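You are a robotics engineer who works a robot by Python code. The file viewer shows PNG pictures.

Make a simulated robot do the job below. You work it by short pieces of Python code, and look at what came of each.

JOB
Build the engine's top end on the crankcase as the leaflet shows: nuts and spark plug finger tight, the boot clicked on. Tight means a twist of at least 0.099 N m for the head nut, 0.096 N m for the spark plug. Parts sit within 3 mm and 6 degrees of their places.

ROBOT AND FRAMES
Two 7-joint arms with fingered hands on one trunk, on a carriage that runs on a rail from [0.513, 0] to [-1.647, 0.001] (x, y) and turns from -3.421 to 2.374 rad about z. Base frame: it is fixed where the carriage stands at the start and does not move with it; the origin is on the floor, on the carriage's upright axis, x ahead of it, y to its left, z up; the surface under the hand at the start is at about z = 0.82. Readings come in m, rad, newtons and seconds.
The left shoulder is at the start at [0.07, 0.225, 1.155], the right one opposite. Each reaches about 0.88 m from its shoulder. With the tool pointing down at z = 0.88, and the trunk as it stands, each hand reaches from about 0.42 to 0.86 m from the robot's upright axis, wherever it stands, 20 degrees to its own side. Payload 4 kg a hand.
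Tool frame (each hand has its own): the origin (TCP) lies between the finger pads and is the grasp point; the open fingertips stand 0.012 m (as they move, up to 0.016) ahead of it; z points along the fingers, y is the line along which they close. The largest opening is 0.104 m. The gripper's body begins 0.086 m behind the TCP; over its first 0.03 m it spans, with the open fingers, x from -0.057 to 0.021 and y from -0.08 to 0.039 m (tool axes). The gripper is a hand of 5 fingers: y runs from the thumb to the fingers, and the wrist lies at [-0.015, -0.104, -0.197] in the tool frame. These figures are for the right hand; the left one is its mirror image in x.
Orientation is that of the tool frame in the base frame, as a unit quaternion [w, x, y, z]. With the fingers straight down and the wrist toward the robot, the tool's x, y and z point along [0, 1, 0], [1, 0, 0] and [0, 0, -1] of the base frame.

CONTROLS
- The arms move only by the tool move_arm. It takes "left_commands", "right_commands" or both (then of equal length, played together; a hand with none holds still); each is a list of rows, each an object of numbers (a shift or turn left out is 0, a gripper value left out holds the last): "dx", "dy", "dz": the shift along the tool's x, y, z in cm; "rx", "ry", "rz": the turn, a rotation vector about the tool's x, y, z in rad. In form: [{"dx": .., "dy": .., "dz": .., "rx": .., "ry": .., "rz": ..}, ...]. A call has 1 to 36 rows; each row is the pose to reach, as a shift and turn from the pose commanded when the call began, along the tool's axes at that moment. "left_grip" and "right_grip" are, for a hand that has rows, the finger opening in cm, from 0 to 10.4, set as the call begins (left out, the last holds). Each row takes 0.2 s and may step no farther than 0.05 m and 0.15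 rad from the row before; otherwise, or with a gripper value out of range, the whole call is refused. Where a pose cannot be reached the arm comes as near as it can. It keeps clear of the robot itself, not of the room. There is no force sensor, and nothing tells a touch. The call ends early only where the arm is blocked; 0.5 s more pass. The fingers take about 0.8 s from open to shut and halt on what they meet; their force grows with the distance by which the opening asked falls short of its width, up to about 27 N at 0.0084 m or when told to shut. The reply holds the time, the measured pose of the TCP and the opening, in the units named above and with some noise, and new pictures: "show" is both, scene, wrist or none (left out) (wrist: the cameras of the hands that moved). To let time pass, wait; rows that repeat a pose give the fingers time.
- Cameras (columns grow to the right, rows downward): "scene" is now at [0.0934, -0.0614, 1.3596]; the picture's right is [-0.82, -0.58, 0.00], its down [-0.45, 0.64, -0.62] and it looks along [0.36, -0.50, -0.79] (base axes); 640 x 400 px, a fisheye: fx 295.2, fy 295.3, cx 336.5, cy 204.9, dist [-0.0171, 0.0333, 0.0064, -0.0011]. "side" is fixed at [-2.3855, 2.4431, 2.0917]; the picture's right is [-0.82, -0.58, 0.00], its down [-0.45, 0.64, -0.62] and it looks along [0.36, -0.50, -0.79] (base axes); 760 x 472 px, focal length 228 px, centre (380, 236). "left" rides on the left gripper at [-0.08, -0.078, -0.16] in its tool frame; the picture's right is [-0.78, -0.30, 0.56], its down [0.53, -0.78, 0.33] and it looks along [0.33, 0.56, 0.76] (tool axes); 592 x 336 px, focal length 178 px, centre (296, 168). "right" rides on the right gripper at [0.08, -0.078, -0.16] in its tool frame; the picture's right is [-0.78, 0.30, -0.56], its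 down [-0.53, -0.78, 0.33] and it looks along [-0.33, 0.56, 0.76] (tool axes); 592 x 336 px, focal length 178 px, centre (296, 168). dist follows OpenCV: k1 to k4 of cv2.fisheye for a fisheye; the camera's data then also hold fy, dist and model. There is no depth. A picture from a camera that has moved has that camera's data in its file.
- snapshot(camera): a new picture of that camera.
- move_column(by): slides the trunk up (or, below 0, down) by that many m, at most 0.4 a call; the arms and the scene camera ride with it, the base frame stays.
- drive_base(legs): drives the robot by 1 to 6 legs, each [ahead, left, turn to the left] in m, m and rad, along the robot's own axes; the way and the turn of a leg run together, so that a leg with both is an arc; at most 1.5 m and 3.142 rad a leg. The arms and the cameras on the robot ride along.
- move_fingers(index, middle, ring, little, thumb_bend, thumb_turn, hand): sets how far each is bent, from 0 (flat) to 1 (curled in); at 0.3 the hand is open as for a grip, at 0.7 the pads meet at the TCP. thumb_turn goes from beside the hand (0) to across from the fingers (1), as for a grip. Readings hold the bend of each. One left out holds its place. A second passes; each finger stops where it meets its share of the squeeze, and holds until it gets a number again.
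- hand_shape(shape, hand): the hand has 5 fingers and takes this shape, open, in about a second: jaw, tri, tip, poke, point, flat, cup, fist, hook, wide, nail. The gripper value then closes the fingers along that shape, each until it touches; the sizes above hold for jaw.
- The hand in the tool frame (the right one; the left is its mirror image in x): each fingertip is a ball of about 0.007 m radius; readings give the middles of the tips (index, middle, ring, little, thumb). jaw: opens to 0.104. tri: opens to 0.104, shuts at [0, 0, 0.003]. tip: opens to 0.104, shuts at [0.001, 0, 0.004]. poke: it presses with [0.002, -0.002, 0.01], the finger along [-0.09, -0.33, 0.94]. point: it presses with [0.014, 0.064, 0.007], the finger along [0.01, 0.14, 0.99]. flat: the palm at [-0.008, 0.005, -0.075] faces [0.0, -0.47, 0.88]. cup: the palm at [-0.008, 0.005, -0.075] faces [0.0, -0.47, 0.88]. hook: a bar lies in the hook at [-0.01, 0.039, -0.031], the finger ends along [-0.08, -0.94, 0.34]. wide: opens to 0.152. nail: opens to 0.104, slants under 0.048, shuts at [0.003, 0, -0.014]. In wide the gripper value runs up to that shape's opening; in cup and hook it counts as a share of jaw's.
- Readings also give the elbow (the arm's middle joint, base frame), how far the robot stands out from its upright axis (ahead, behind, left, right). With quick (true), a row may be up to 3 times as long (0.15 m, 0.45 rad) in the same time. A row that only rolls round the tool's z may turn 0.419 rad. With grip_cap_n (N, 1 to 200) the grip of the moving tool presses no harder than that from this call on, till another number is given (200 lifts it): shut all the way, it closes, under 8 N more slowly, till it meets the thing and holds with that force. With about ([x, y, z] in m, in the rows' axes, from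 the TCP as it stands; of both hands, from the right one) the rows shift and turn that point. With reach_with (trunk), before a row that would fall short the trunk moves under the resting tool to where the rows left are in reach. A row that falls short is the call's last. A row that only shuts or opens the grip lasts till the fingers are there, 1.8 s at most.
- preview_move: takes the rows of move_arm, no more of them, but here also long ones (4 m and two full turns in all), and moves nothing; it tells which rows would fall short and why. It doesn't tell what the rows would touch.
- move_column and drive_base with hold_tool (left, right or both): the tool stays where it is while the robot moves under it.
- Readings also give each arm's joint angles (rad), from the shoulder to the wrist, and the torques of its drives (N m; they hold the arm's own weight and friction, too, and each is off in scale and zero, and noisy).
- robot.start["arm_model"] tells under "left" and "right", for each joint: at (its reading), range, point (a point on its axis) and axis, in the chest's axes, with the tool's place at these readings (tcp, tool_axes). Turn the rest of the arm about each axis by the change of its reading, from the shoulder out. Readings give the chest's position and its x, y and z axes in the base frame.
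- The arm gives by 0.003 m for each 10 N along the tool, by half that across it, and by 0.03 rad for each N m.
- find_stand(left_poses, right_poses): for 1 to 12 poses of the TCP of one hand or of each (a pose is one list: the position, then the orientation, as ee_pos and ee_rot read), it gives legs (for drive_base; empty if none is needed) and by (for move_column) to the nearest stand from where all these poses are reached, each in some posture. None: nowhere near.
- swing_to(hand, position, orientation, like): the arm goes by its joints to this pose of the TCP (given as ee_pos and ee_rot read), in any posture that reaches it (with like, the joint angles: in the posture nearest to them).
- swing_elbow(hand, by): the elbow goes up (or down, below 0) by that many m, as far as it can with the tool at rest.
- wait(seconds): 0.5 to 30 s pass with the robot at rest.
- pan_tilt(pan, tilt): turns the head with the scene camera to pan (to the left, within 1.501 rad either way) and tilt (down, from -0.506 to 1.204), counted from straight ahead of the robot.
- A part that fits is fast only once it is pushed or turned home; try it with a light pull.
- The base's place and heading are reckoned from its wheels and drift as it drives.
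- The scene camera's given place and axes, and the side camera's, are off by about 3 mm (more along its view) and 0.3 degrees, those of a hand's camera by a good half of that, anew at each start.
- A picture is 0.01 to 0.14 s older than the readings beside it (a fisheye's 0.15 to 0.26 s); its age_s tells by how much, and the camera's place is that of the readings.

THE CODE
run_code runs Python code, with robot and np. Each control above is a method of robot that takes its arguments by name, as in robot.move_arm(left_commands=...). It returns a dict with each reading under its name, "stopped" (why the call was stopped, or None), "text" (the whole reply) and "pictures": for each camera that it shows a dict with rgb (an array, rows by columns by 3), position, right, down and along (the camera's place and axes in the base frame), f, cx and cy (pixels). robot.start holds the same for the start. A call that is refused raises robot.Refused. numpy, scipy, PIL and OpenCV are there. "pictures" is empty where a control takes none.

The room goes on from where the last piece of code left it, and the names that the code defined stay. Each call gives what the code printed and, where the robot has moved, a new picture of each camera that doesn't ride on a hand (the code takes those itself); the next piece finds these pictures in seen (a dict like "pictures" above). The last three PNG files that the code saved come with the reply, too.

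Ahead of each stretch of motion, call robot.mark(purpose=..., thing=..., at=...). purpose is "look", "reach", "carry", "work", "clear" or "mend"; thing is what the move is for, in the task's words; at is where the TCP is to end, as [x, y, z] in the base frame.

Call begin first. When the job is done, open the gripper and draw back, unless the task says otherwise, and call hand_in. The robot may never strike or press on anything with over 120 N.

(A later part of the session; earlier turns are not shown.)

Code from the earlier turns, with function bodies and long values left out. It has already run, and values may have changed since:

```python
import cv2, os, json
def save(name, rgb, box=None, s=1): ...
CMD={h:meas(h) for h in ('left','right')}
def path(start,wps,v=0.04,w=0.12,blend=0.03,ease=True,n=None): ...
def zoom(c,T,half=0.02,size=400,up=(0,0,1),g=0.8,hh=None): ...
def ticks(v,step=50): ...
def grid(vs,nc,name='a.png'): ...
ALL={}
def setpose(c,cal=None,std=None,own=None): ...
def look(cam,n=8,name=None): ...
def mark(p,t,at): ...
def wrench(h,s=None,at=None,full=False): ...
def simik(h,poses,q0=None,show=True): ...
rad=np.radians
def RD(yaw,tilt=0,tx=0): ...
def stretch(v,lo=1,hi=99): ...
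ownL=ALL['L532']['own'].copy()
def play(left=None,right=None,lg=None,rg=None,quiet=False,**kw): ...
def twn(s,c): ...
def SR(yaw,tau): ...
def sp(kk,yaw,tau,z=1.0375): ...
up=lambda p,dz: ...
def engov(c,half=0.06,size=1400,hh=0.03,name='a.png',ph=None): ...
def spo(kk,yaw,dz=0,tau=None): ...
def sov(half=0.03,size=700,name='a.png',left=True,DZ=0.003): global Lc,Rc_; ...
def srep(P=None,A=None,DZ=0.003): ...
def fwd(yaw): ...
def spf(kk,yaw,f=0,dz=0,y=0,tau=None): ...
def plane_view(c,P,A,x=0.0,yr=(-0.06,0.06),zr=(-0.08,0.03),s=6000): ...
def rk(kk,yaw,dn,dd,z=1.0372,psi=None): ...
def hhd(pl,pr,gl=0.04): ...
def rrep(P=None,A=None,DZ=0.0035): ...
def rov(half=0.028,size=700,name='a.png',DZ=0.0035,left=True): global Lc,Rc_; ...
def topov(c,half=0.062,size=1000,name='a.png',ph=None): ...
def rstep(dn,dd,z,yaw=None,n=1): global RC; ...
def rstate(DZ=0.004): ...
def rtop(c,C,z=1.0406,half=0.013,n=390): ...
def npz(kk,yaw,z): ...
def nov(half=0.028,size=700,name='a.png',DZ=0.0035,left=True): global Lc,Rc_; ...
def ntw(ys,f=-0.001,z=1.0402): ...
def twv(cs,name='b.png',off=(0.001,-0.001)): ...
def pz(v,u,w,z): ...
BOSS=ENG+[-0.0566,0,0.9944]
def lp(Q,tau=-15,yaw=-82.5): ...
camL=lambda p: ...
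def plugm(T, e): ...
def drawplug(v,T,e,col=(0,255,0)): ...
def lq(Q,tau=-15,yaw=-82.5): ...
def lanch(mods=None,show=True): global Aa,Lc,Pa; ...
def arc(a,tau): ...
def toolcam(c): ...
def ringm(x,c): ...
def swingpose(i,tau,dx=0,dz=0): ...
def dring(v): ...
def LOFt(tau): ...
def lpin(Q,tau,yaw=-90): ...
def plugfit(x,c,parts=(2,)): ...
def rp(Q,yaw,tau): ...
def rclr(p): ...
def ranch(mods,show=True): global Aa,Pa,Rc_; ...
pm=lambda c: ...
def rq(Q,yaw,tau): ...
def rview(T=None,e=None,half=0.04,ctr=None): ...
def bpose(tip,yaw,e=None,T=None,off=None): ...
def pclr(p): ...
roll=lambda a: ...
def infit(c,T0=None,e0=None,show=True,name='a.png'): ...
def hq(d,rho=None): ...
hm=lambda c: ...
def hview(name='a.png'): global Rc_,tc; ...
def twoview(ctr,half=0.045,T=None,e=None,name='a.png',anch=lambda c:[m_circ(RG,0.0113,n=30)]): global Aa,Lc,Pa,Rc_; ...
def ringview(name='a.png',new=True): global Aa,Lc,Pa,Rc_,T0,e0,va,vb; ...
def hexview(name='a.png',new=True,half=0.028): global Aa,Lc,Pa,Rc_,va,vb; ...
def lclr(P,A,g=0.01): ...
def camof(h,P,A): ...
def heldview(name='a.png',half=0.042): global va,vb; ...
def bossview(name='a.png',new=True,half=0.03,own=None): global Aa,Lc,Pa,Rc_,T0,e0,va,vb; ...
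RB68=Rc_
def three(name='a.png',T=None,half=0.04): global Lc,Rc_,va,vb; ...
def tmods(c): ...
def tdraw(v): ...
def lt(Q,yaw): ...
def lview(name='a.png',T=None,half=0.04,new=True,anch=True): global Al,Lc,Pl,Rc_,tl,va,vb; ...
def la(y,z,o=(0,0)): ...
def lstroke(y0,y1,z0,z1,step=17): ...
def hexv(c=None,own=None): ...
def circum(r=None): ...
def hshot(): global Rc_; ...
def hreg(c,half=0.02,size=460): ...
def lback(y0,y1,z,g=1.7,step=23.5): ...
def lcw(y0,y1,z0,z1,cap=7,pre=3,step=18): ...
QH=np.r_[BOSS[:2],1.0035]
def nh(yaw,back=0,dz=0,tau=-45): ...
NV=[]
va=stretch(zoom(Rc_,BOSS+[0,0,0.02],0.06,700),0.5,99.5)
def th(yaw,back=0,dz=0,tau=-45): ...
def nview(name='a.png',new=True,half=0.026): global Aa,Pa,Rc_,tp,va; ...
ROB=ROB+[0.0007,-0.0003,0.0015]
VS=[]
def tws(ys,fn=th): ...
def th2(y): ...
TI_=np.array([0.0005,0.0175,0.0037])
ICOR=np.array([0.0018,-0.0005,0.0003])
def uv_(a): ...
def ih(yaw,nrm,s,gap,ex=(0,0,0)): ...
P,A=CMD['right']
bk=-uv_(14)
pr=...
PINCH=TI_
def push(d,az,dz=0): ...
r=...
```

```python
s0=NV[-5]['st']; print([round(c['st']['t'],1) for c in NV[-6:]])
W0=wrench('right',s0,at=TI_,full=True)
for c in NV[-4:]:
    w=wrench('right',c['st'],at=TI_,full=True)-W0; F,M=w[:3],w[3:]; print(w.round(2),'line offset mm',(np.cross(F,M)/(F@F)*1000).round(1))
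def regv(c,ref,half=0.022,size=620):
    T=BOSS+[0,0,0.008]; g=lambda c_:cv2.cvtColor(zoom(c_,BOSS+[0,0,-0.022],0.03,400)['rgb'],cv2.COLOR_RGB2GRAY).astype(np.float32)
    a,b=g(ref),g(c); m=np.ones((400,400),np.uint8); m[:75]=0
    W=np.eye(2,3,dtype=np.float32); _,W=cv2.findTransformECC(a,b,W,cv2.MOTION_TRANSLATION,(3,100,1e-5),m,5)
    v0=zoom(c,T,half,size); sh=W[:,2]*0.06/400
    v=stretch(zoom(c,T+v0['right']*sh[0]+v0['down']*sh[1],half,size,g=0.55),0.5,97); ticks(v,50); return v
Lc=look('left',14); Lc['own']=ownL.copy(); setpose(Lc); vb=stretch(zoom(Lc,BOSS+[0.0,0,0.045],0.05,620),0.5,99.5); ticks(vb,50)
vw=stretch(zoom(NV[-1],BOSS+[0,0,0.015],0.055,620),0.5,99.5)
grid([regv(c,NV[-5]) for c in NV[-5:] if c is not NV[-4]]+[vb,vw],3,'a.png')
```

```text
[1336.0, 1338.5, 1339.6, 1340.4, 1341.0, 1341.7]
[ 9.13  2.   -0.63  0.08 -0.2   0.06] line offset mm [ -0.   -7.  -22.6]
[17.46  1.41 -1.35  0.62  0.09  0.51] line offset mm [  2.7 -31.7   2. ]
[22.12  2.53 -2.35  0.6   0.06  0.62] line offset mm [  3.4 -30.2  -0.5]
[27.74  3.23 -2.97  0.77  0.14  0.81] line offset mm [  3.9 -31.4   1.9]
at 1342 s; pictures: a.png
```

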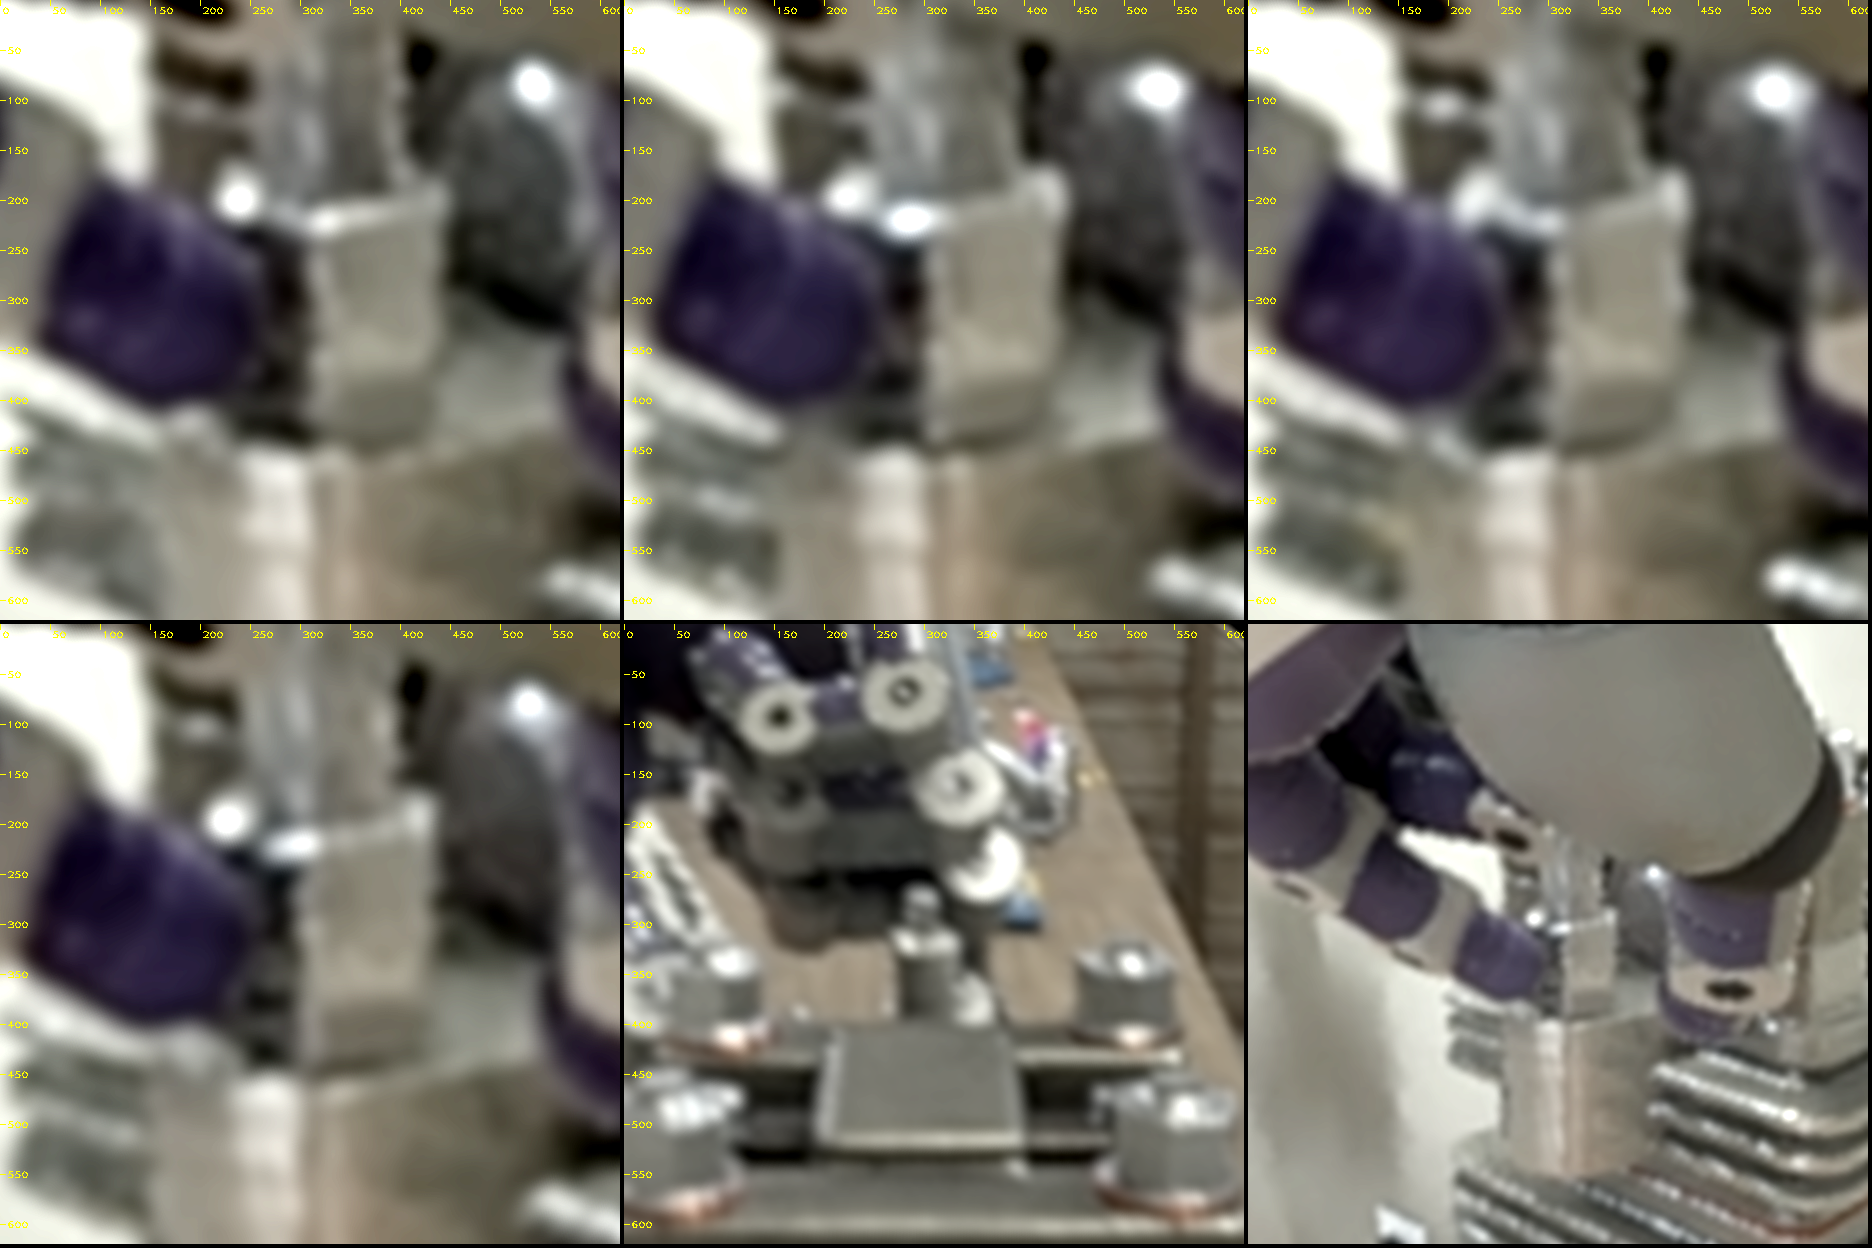

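```python
r=push(0.004,8)
def regv(c,ref,half=0.022,size=620):
    T=BOSS+[0,0,0.008]; g=lambda c_:cv2.cvtColor(zoom(c_,BOSS+[0,0,-0.012],0.02,400)['rgb'],cv2.COLOR_RGB2GRAY).astype(np.float32)
    a,b=g(ref),g(c); m=np.zeros((400,400),np.uint8); m[115:,70:330]=1
    W=np.eye(2,3,dtype=np.float32); _,W=cv2.findTransformECC(a,b,W,cv2.MOTION_TRANSLATION,(3,100,1e-5),m,5)
    v0=zoom(c,T,half,size); sh=W[:,2]*0.04/400
    v=stretch(zoom(c,T+v0['right']*sh[0]+v0['down']*sh[1],half,size,g=0.55),0.5,97); ticks(v,50); return v
NREF=[c for c in NV if c['st']['t']==1338.5][0]
grid([regv(c,NREF) for c in [NREF]+NV[-2:]],3,'a.png')
```

```text
1342.5 yaw 108.9 camaz 225.6 pinch [-11.4  -0.2   2.5] F [32.1  8.6 -2. ] [[1.4, 16.7, 4.4], [0.6, -18.9, 3.3]] [ 14.13 -18.47   8.93  10.54   5.51   4.2   -0.69]
   |F| 33.3 az 15 None
at 1343 s; pictures: scene, side, a.png
```

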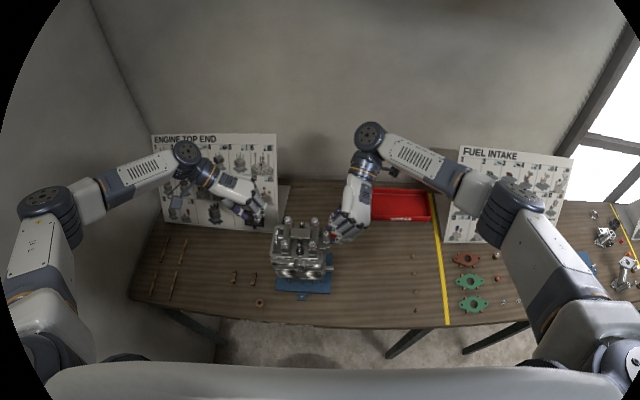

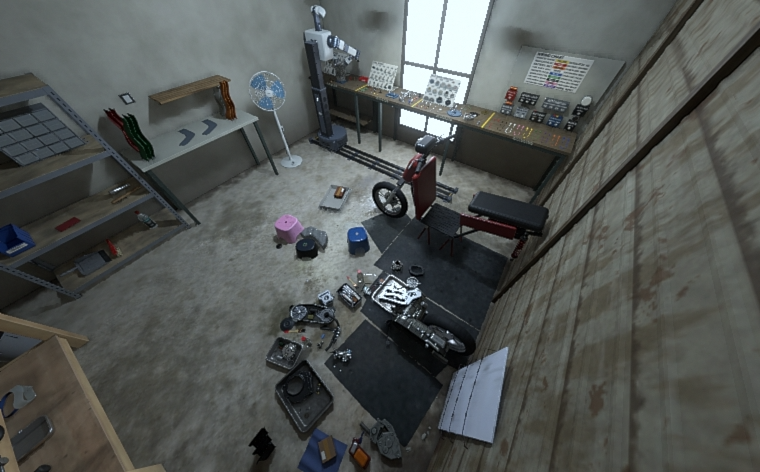

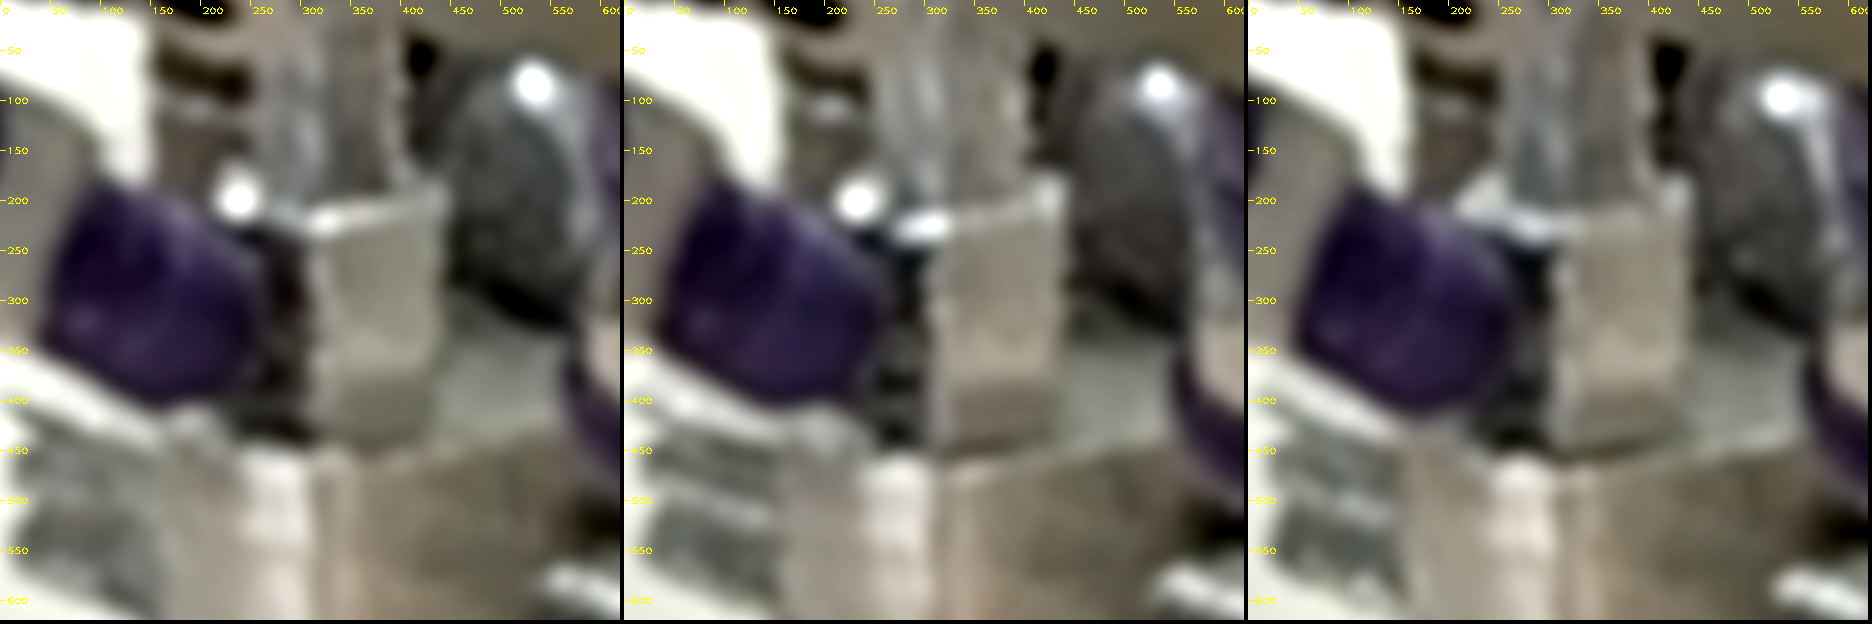

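```python
r=push(0.0036,115)
grid([regv(c,NREF) for c in [NREF]+NV[-2:]],3,'a.png')
```

```text
1343.4 yaw 108.8 camaz 224.3 pinch [-12.5   4.7   1. ] F [30.1  9.4 -0.4] [[0.1, 13.8, 2.5], [0.6, -18.9, 3.3]] [ 13.8  -16.59   9.04  11.21   5.65   3.77  -0.61]
   |F| 31.5 az 17 None
at 1343 s; pictures: scene, side, a.png
```

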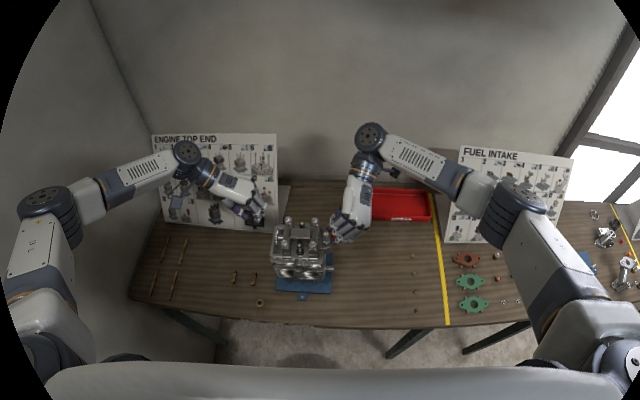

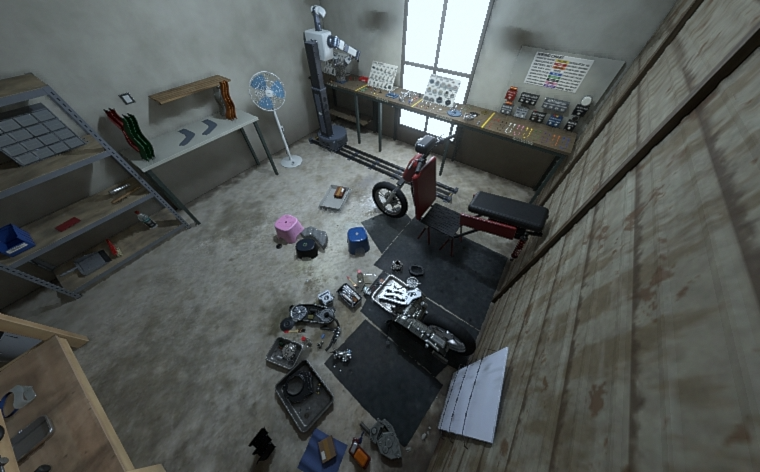

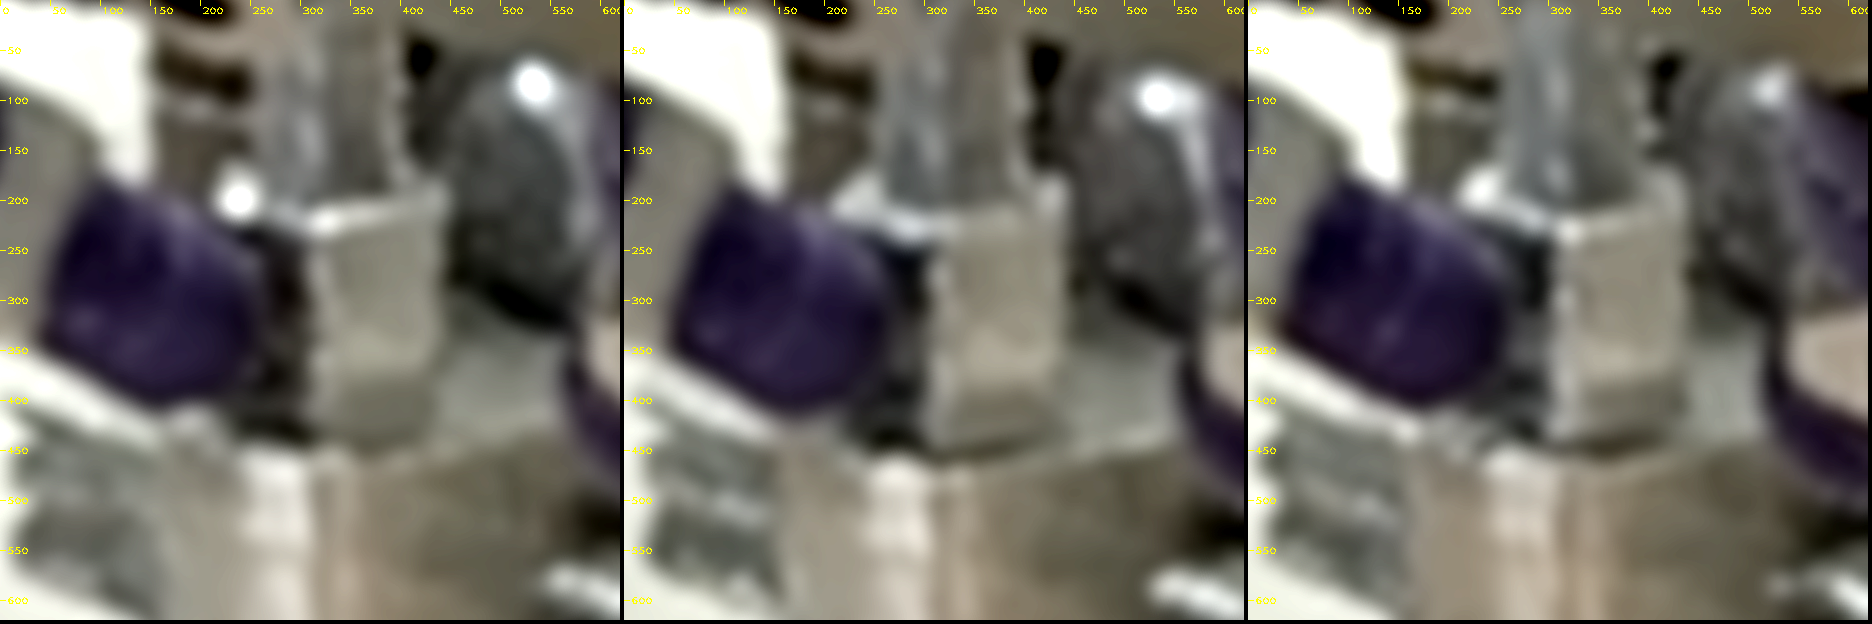

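```python
P,A=CMD['right']; w0=ih(108,187.7,0.003,0.004); w1=ih(116,187.5,0.0042,0.0045); w2=ih(116,187.5,0.0042,0.002)
pr=path(CMD['right'],[w0,w1,w2],v=0.007,w=0.06,blend=0.002)
r=play(right=pr,quiet=True); nview(None); NREF2=NV[-1]
v=stretch(zoom(NV[-1],BOSS+[0,0,0.008],0.022,620,g=0.55),0.5,97); ticks(v,50); grid([regv(NREF,NREF),v],2,'a.png'); print(r['stopped'],r['right_joint angles'])
```

```text
1345.6 yaw 116.1 camaz 231.3 pinch [-14.1   2.    2.7] F [-0.1 -0.1 -0.6] [[0.2, 17.9, 3.5], [0.6, -18.9, 3.3]] [17.31  0.2   5.13  4.9   0.84 -0.3   0.21]
None [1.021, 0.173, -1.196, 0.948, 1.841, -1.932, -3.014]
at 1346 s; pictures: scene, side, a.png
```

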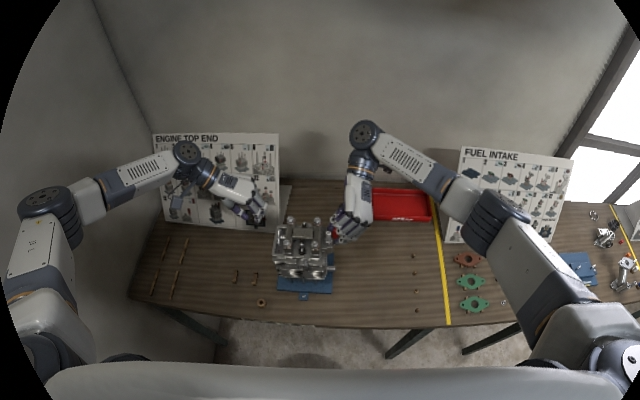

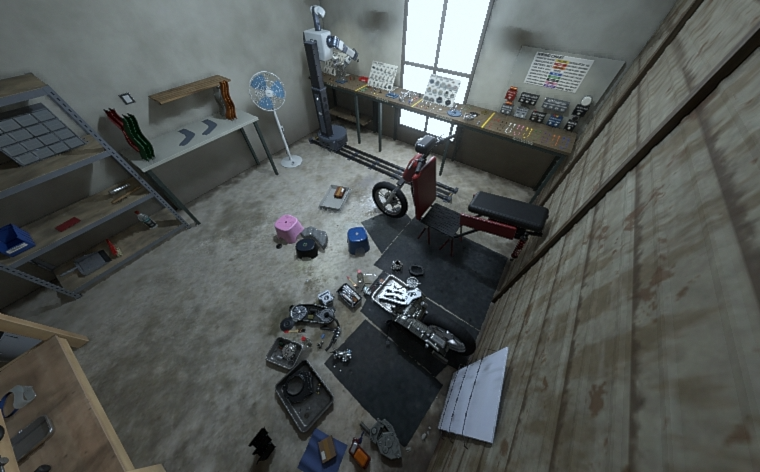

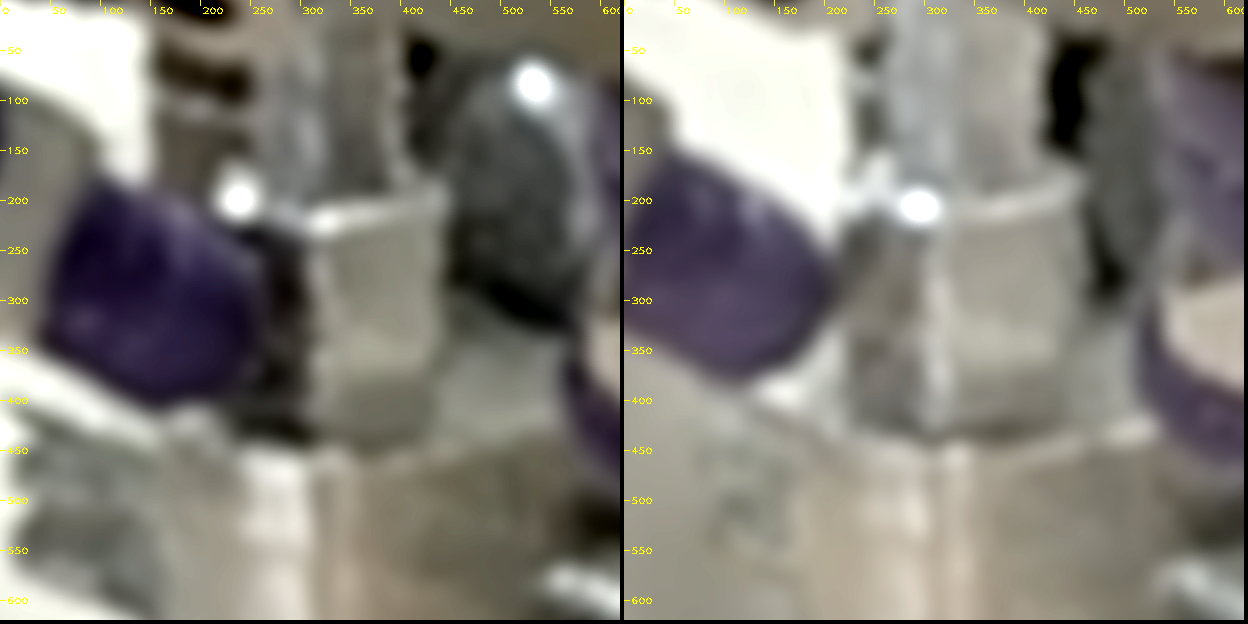

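```python
r=push(0.0055,0)
grid([regv(c,NREF2) for c in NV[-2:]],2,'a.png')
```

```text
1346.2 yaw 116.2 camaz 232.6 pinch [-8.9  1.4  2.9] F [ 1.4 -0.1 -0. ] [[0.2, 17.9, 3.5], [0.6, -18.9, 3.3]] [17.73 -1.52  5.48  4.69  1.03 -0.14  0.16]
   |F| 1.4 az -3 None
at 1346 s; pictures: scene, side, a.png
```

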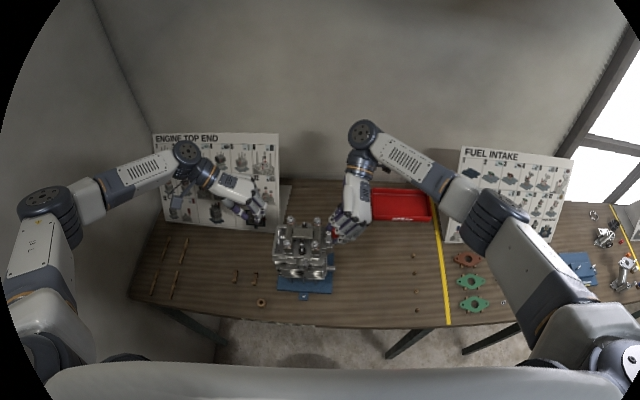

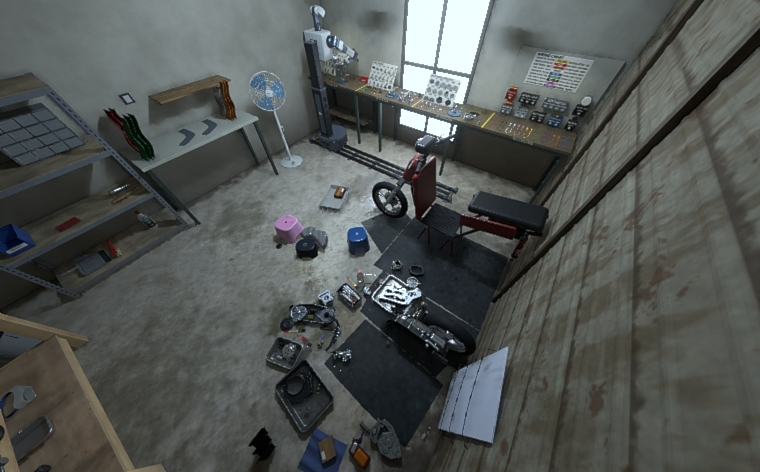

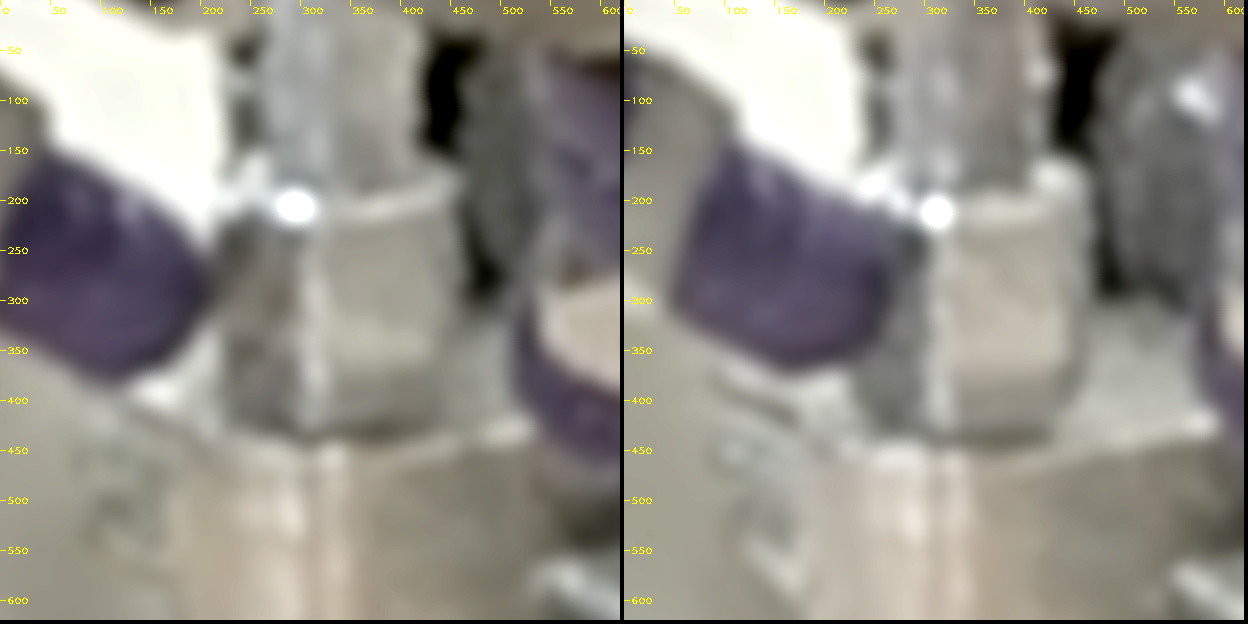

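```python
r=push(0.005,24,dz=-0.0015)
if not r['stopped'] and np.linalg.norm(wrench('right',at=PINCH))>5: r=push(0.006,22)
grid([regv(c,NREF2) for c in NV[-3:]],3,'a.png')
```

```text
1347.1 yaw 116.4 camaz 232.8 pinch [-9.1  1.3  1.4] F [ 8.2  1.6 -2.7] [[0.2, 17.9, 3.5], [0.6, -18.9, 3.3]] [15.76 -4.37  5.67  6.23  1.73  1.13  0.04]
   |F| 8.4 az 11 None
1348.1 yaw 116.6 camaz 232.4 pinch [-8.9  5.5  2.2] F [15.9  2.8 -2.5] [[-0.2, 16.6, 3.9], [0.6, -18.9, 3.3]] [15.88 -8.73  6.47  6.9   2.88  2.33 -0.28]
   |F| 16.1 az 10 None
at 1348 s; pictures: scene, side, a.png
```

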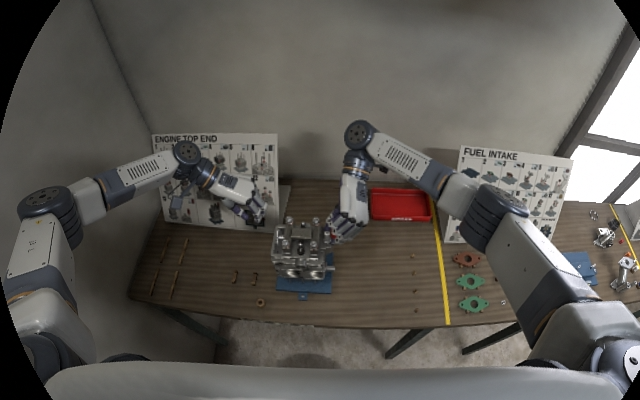

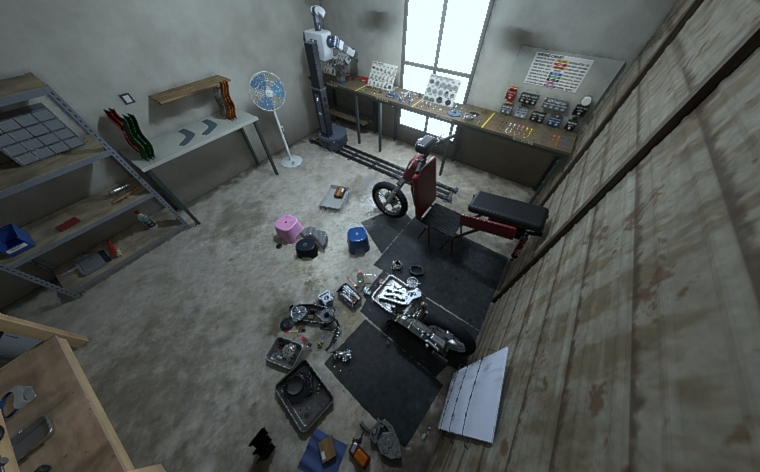

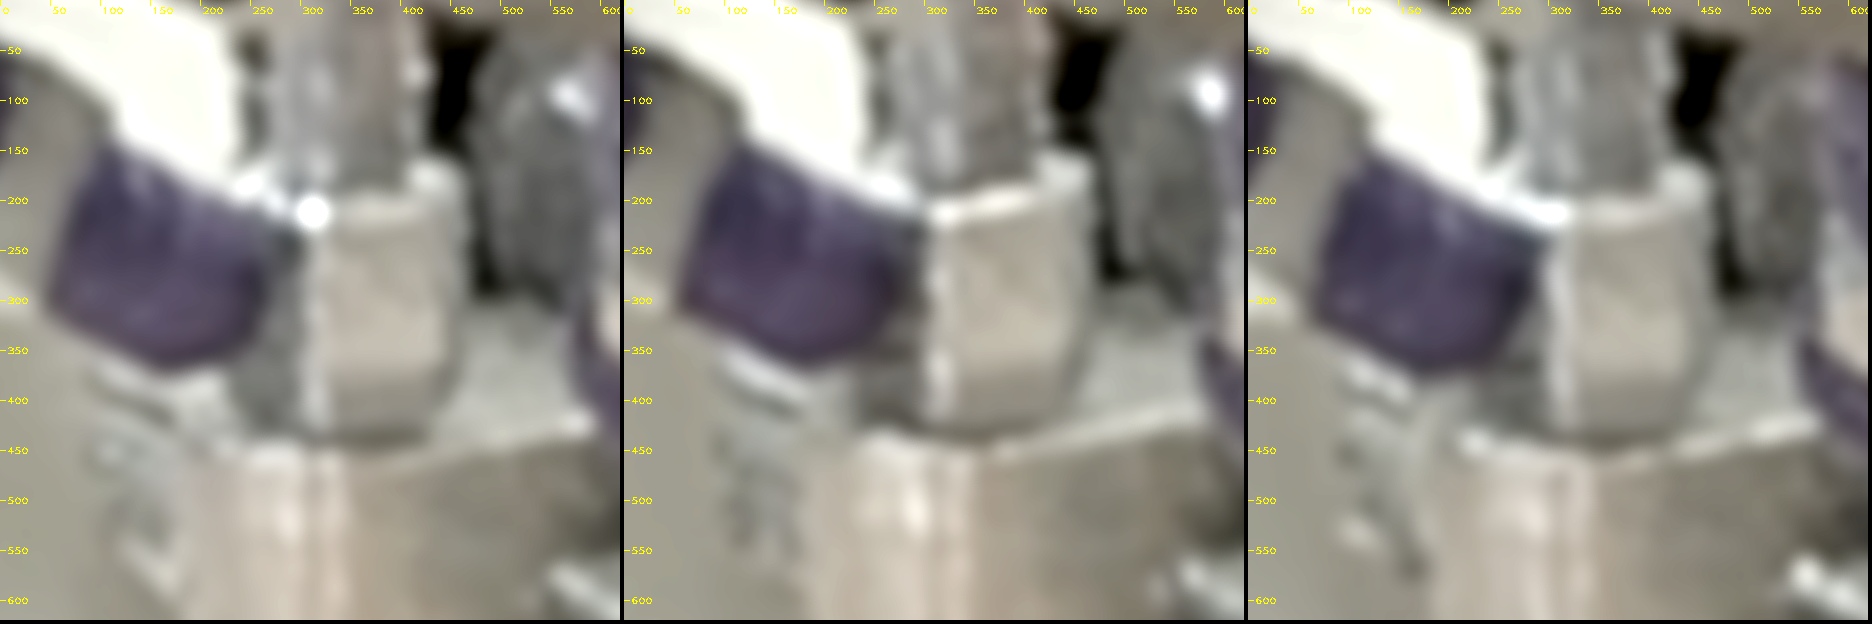

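```python
w0=ih(116,187.5,0.004,0.004); ICOR=np.array([0.0005,0,0.0]); w1=ih(98,155,0,0.006); w2=ih(78,128,0.0015,0.0045); w3=ih(76,128,0.002,0.0005)
pr=path(CMD['right'],[w0,w1,w2,w3],v=0.007,w=0.10,blend=0.002); print(len(pr))
r=play(right=pr,quiet=True); nview(); NREF3=NV[-1]; print(r['stopped'])
```

```text
11
1350.7 yaw 76.2 camaz 190.7 pinch [-6.1 13.   3. ] F [-0.5  0.1  0.4] [[-0.2, 16.6, 3.9], [0.6, -18.9, 3.3]] [14.01  2.12  6.85  5.2   1.06  0.07  0.14]
None
at 1351 s; pictures: scene, side, a.png
```

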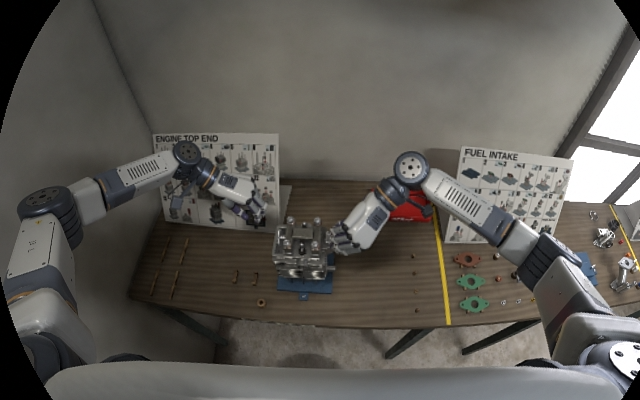

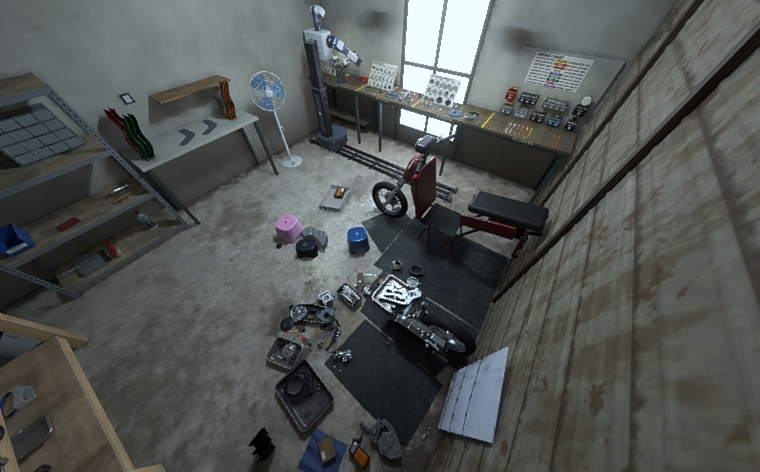

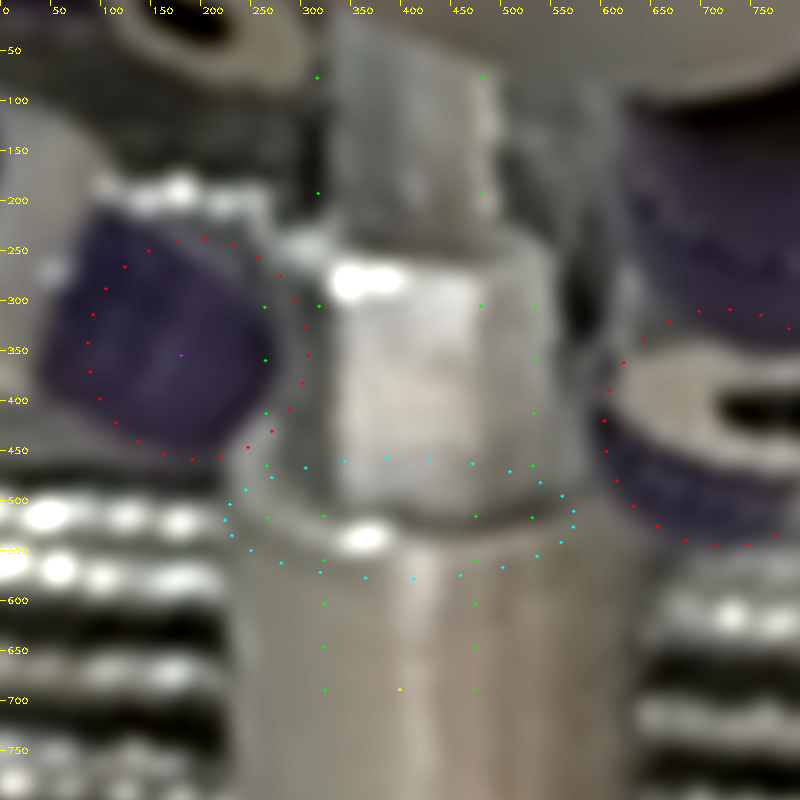

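```python
r=push(0.007,-28,dz=-0.0005)
if not r['stopped'] and np.linalg.norm(wrench('right',at=PINCH))>3: r=push(0.006,-28)
grid([regv(c,NREF3) for c in NV[-3:]],3,'a.png')
```

```text
1351.6 yaw 76.3 camaz 191.8 pinch [-3.4 10.6  2.3] F [ 2.7 -2.2 -0.1] [[0.5, 18.0, 4.4], [0.6, -18.9, 3.3]] [15.19  0.59  7.35  5.03  1.01  0.89  0.03]
   |F| 3.5 az -39 None
1352.5 yaw 76.7 camaz 192.4 pinch [-0.9 10.5  1.8] F [12.1 -7.3 -1.2] [[0.5, 18.0, 4.4], [0.6, -18.9, 3.3]] [16.92 -2.84  8.67  5.93  1.1   3.19 -0.16]
   |F| 14.1 az -31 None
at 1353 s; pictures: scene, side, a.png
```

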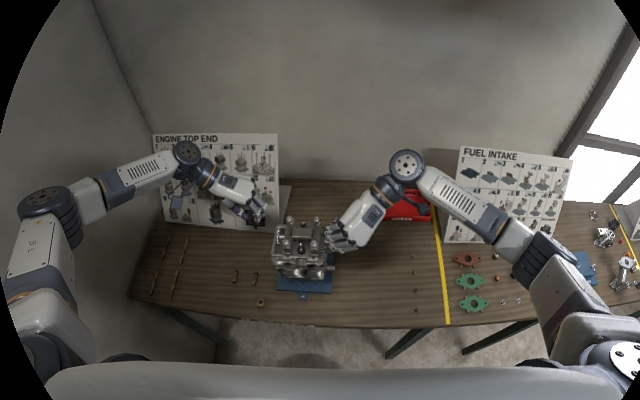

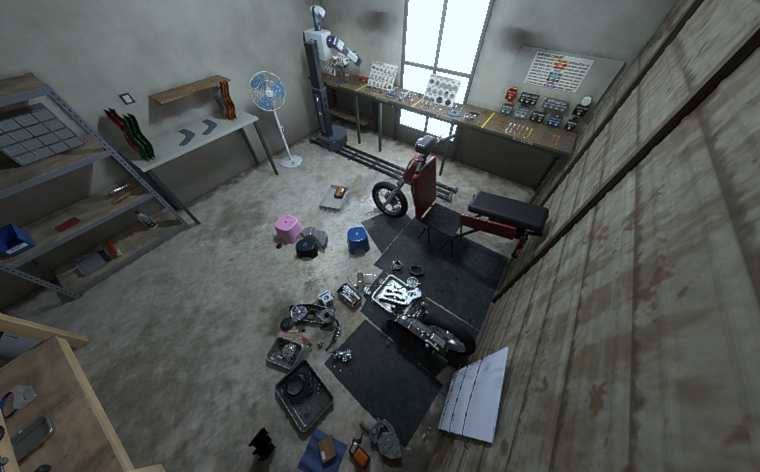

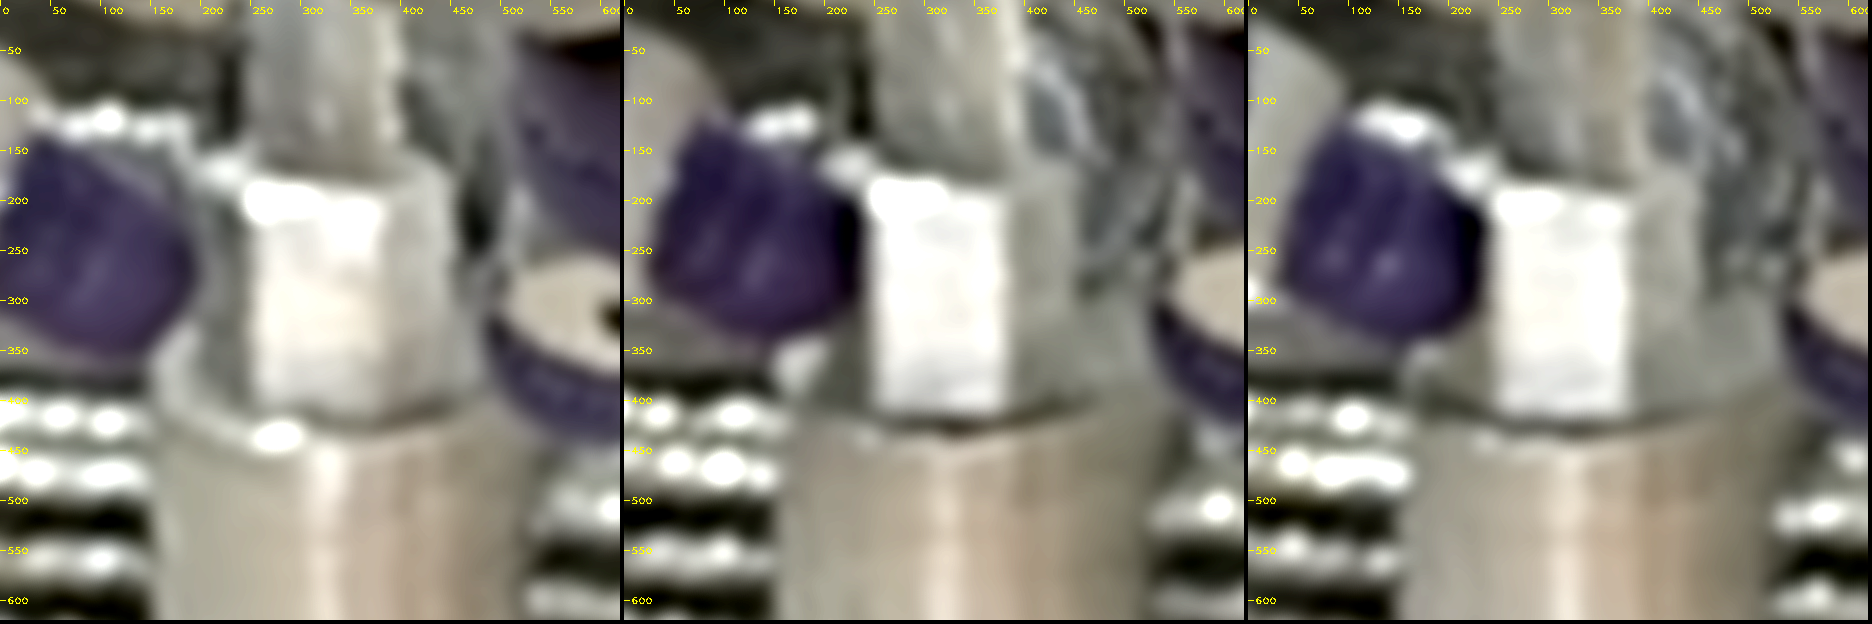

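```python
r=push(0.0045,-30)
F=wrench('right',at=PINCH)
if not r['stopped'] and np.linalg.norm(F)>17: r=push(0.004,-31)
grid([regv(c,NREF3) for c in NV[-3:]],3,'a.png')
```

```text
1353.4 yaw 77.0 camaz 192.6 pinch [-0.1 11.3  0.1] F [ 18.7 -11.1  -1.1] [[0.5, 18.0, 4.4], [0.6, -18.9, 3.3]] [18.24 -6.08 10.49  5.79  1.3   4.74 -0.45]
   |F| 21.7 az -31 None
1354.3 yaw 77.3 camaz 193.2 pinch [-1.  10.   2.4] F [ 23.1 -13.8  -1.8] [[-0.4, 18.6, 5.6], [0.6, -18.9, 3.3]] [19.19 -7.47 11.03  6.13  1.32  5.89 -0.56]
   |F| 26.9 az -31 None
at 1354 s; pictures: scene, side, a.png
```

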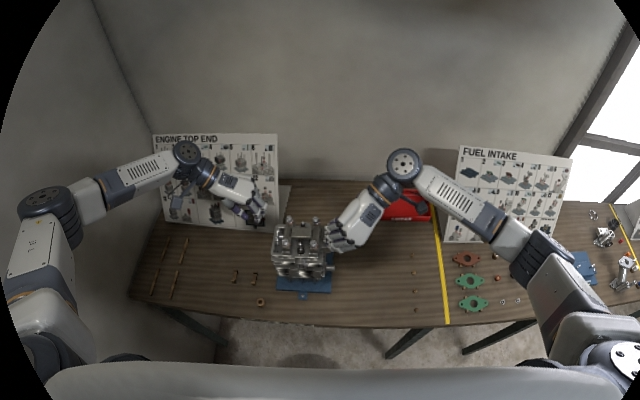

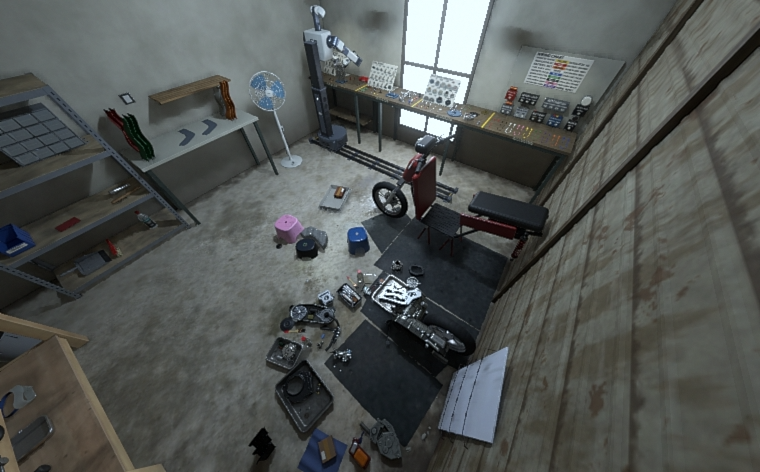

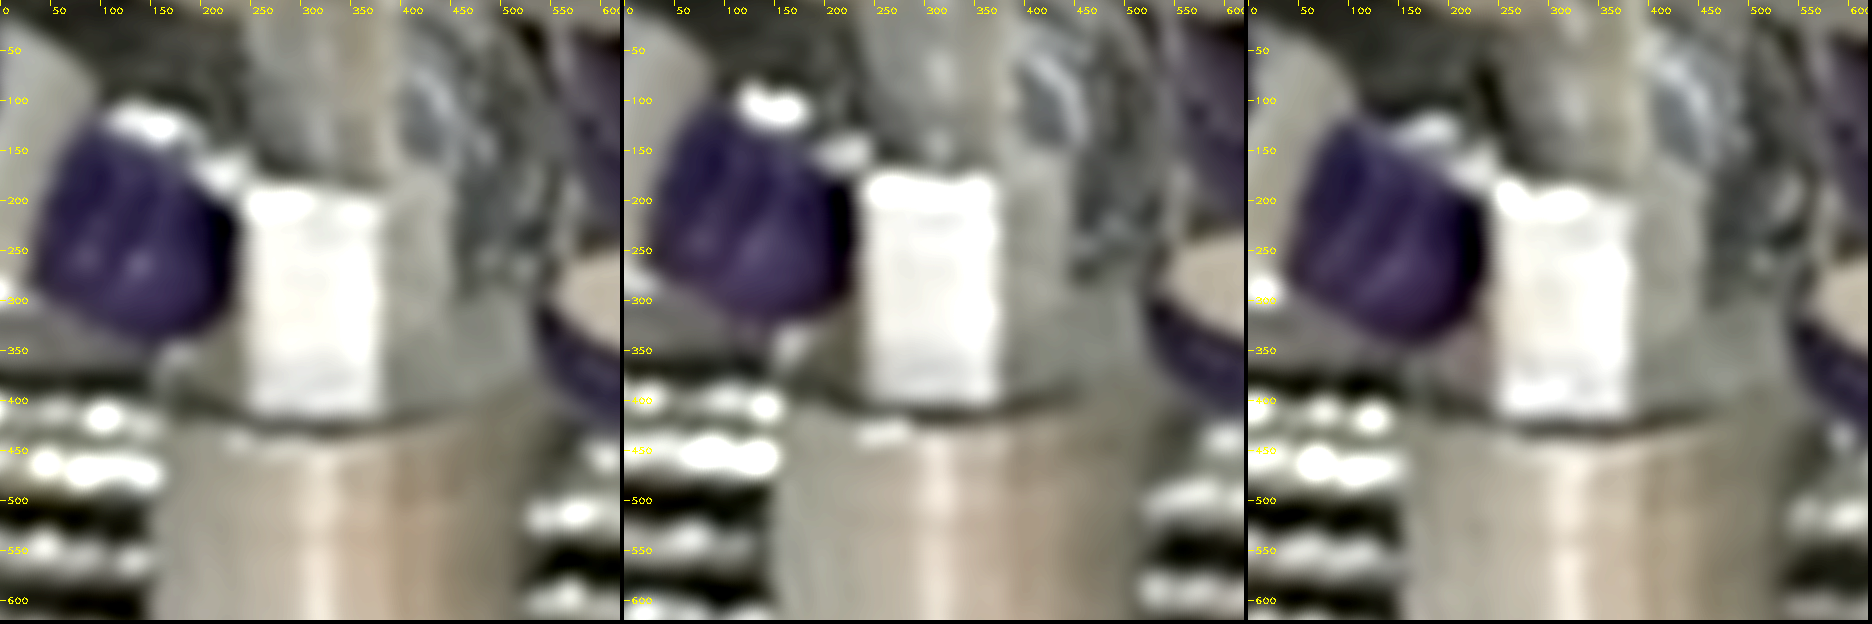

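```python
BOOT=np.array([0.290,-0.565,0.867])
w0=ih(76,128,0.001,0.004); w1=(w0[0]+uv_(170)*0.03+[0,0,0.002],w0[1]); w2=(np.array([0.225,-0.50,0.985]),SR(45,-25)); w3=(np.array([0.245,-0.555,0.935]),RD(5,0))
pr=path(CMD['right'],[w0],v=0.008,n=3)+path(w0,[w1,w2,w3],v=0.025,w=0.125,blend=0.015)
o=simik('right',pr,show=False); print(len(pr),o[-1].round(2),[round(float(rclr(p)[0]),3) for p in pr])
mark('reach','boot',BOOT-[0,0,0.008])
r=play(right=pr)
Rc_=look('right',16); Sc=look('scene',12)
va=stretch(zoom(Rc_,BOOT-[0,0,0.023],0.04,700),0.5,99.5); ticks(va,50)
cands=[(np.linalg.norm(p['position']-BOOT),n) for n,p in ALL.items() if p.get('cam') in('left','right') and 'along' in p and (BOOT-p['position'])@p['along']/np.linalg.norm(BOOT-p['position'])>0.7]
print(sorted(cands)[:8])
vb=stretch(zoom(RB68,BOOT-[0,0,0.023],0.04,700),0.5,99.5); ticks(vb,50)
grid([va,vb],2,'a.png')
im=cv2.resize(np.clip(Rc_['rgb'],0,255).astype(np.uint8),None,fx=2,fy=2,interpolation=cv2.INTER_CUBIC); save('b.png',im)
```

```text
17 [ 0.91  0.39 -1.18  1.19  1.54 -1.08 -1.09 -0.06 -0.34  1.19] [-0.0, 0.007, 0.014, 0.026, 0.043, 0.049, 0.053, 0.055, 0.055, 0.053, 0.047, 0.04, 0.034, 0.029, 0.03, 0.036, 0.041]
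t 1358.3 stopped: None
  right [ 0.244 -0.554  0.936] err [-0.9  1.1  0.8] [-0.1  0.6  0.3] gap 0.0206 F [-0.3 -0.   0.2] q [0.92, 0.41, -1.19, 1.22, 1.54, -1.08, -1.08]
[(np.float64(0.053958839626950764), 'R863'), (np.float64(0.05429303194329353), 'R862'), (np.float64(0.054315440967840446), 'R864'), (np.float64(0.05831021915638915), 'R861'), (np.float64(0.09123801030091398), 'R867'), (np.float64(0.12763210914794476), 'R809'), (np.float64(0.12782264406323945), 'R810'), (np.float64(0.13036964425893258), 'R813')]
at 1358 s; pictures: scene, side, a.png, b.png
```

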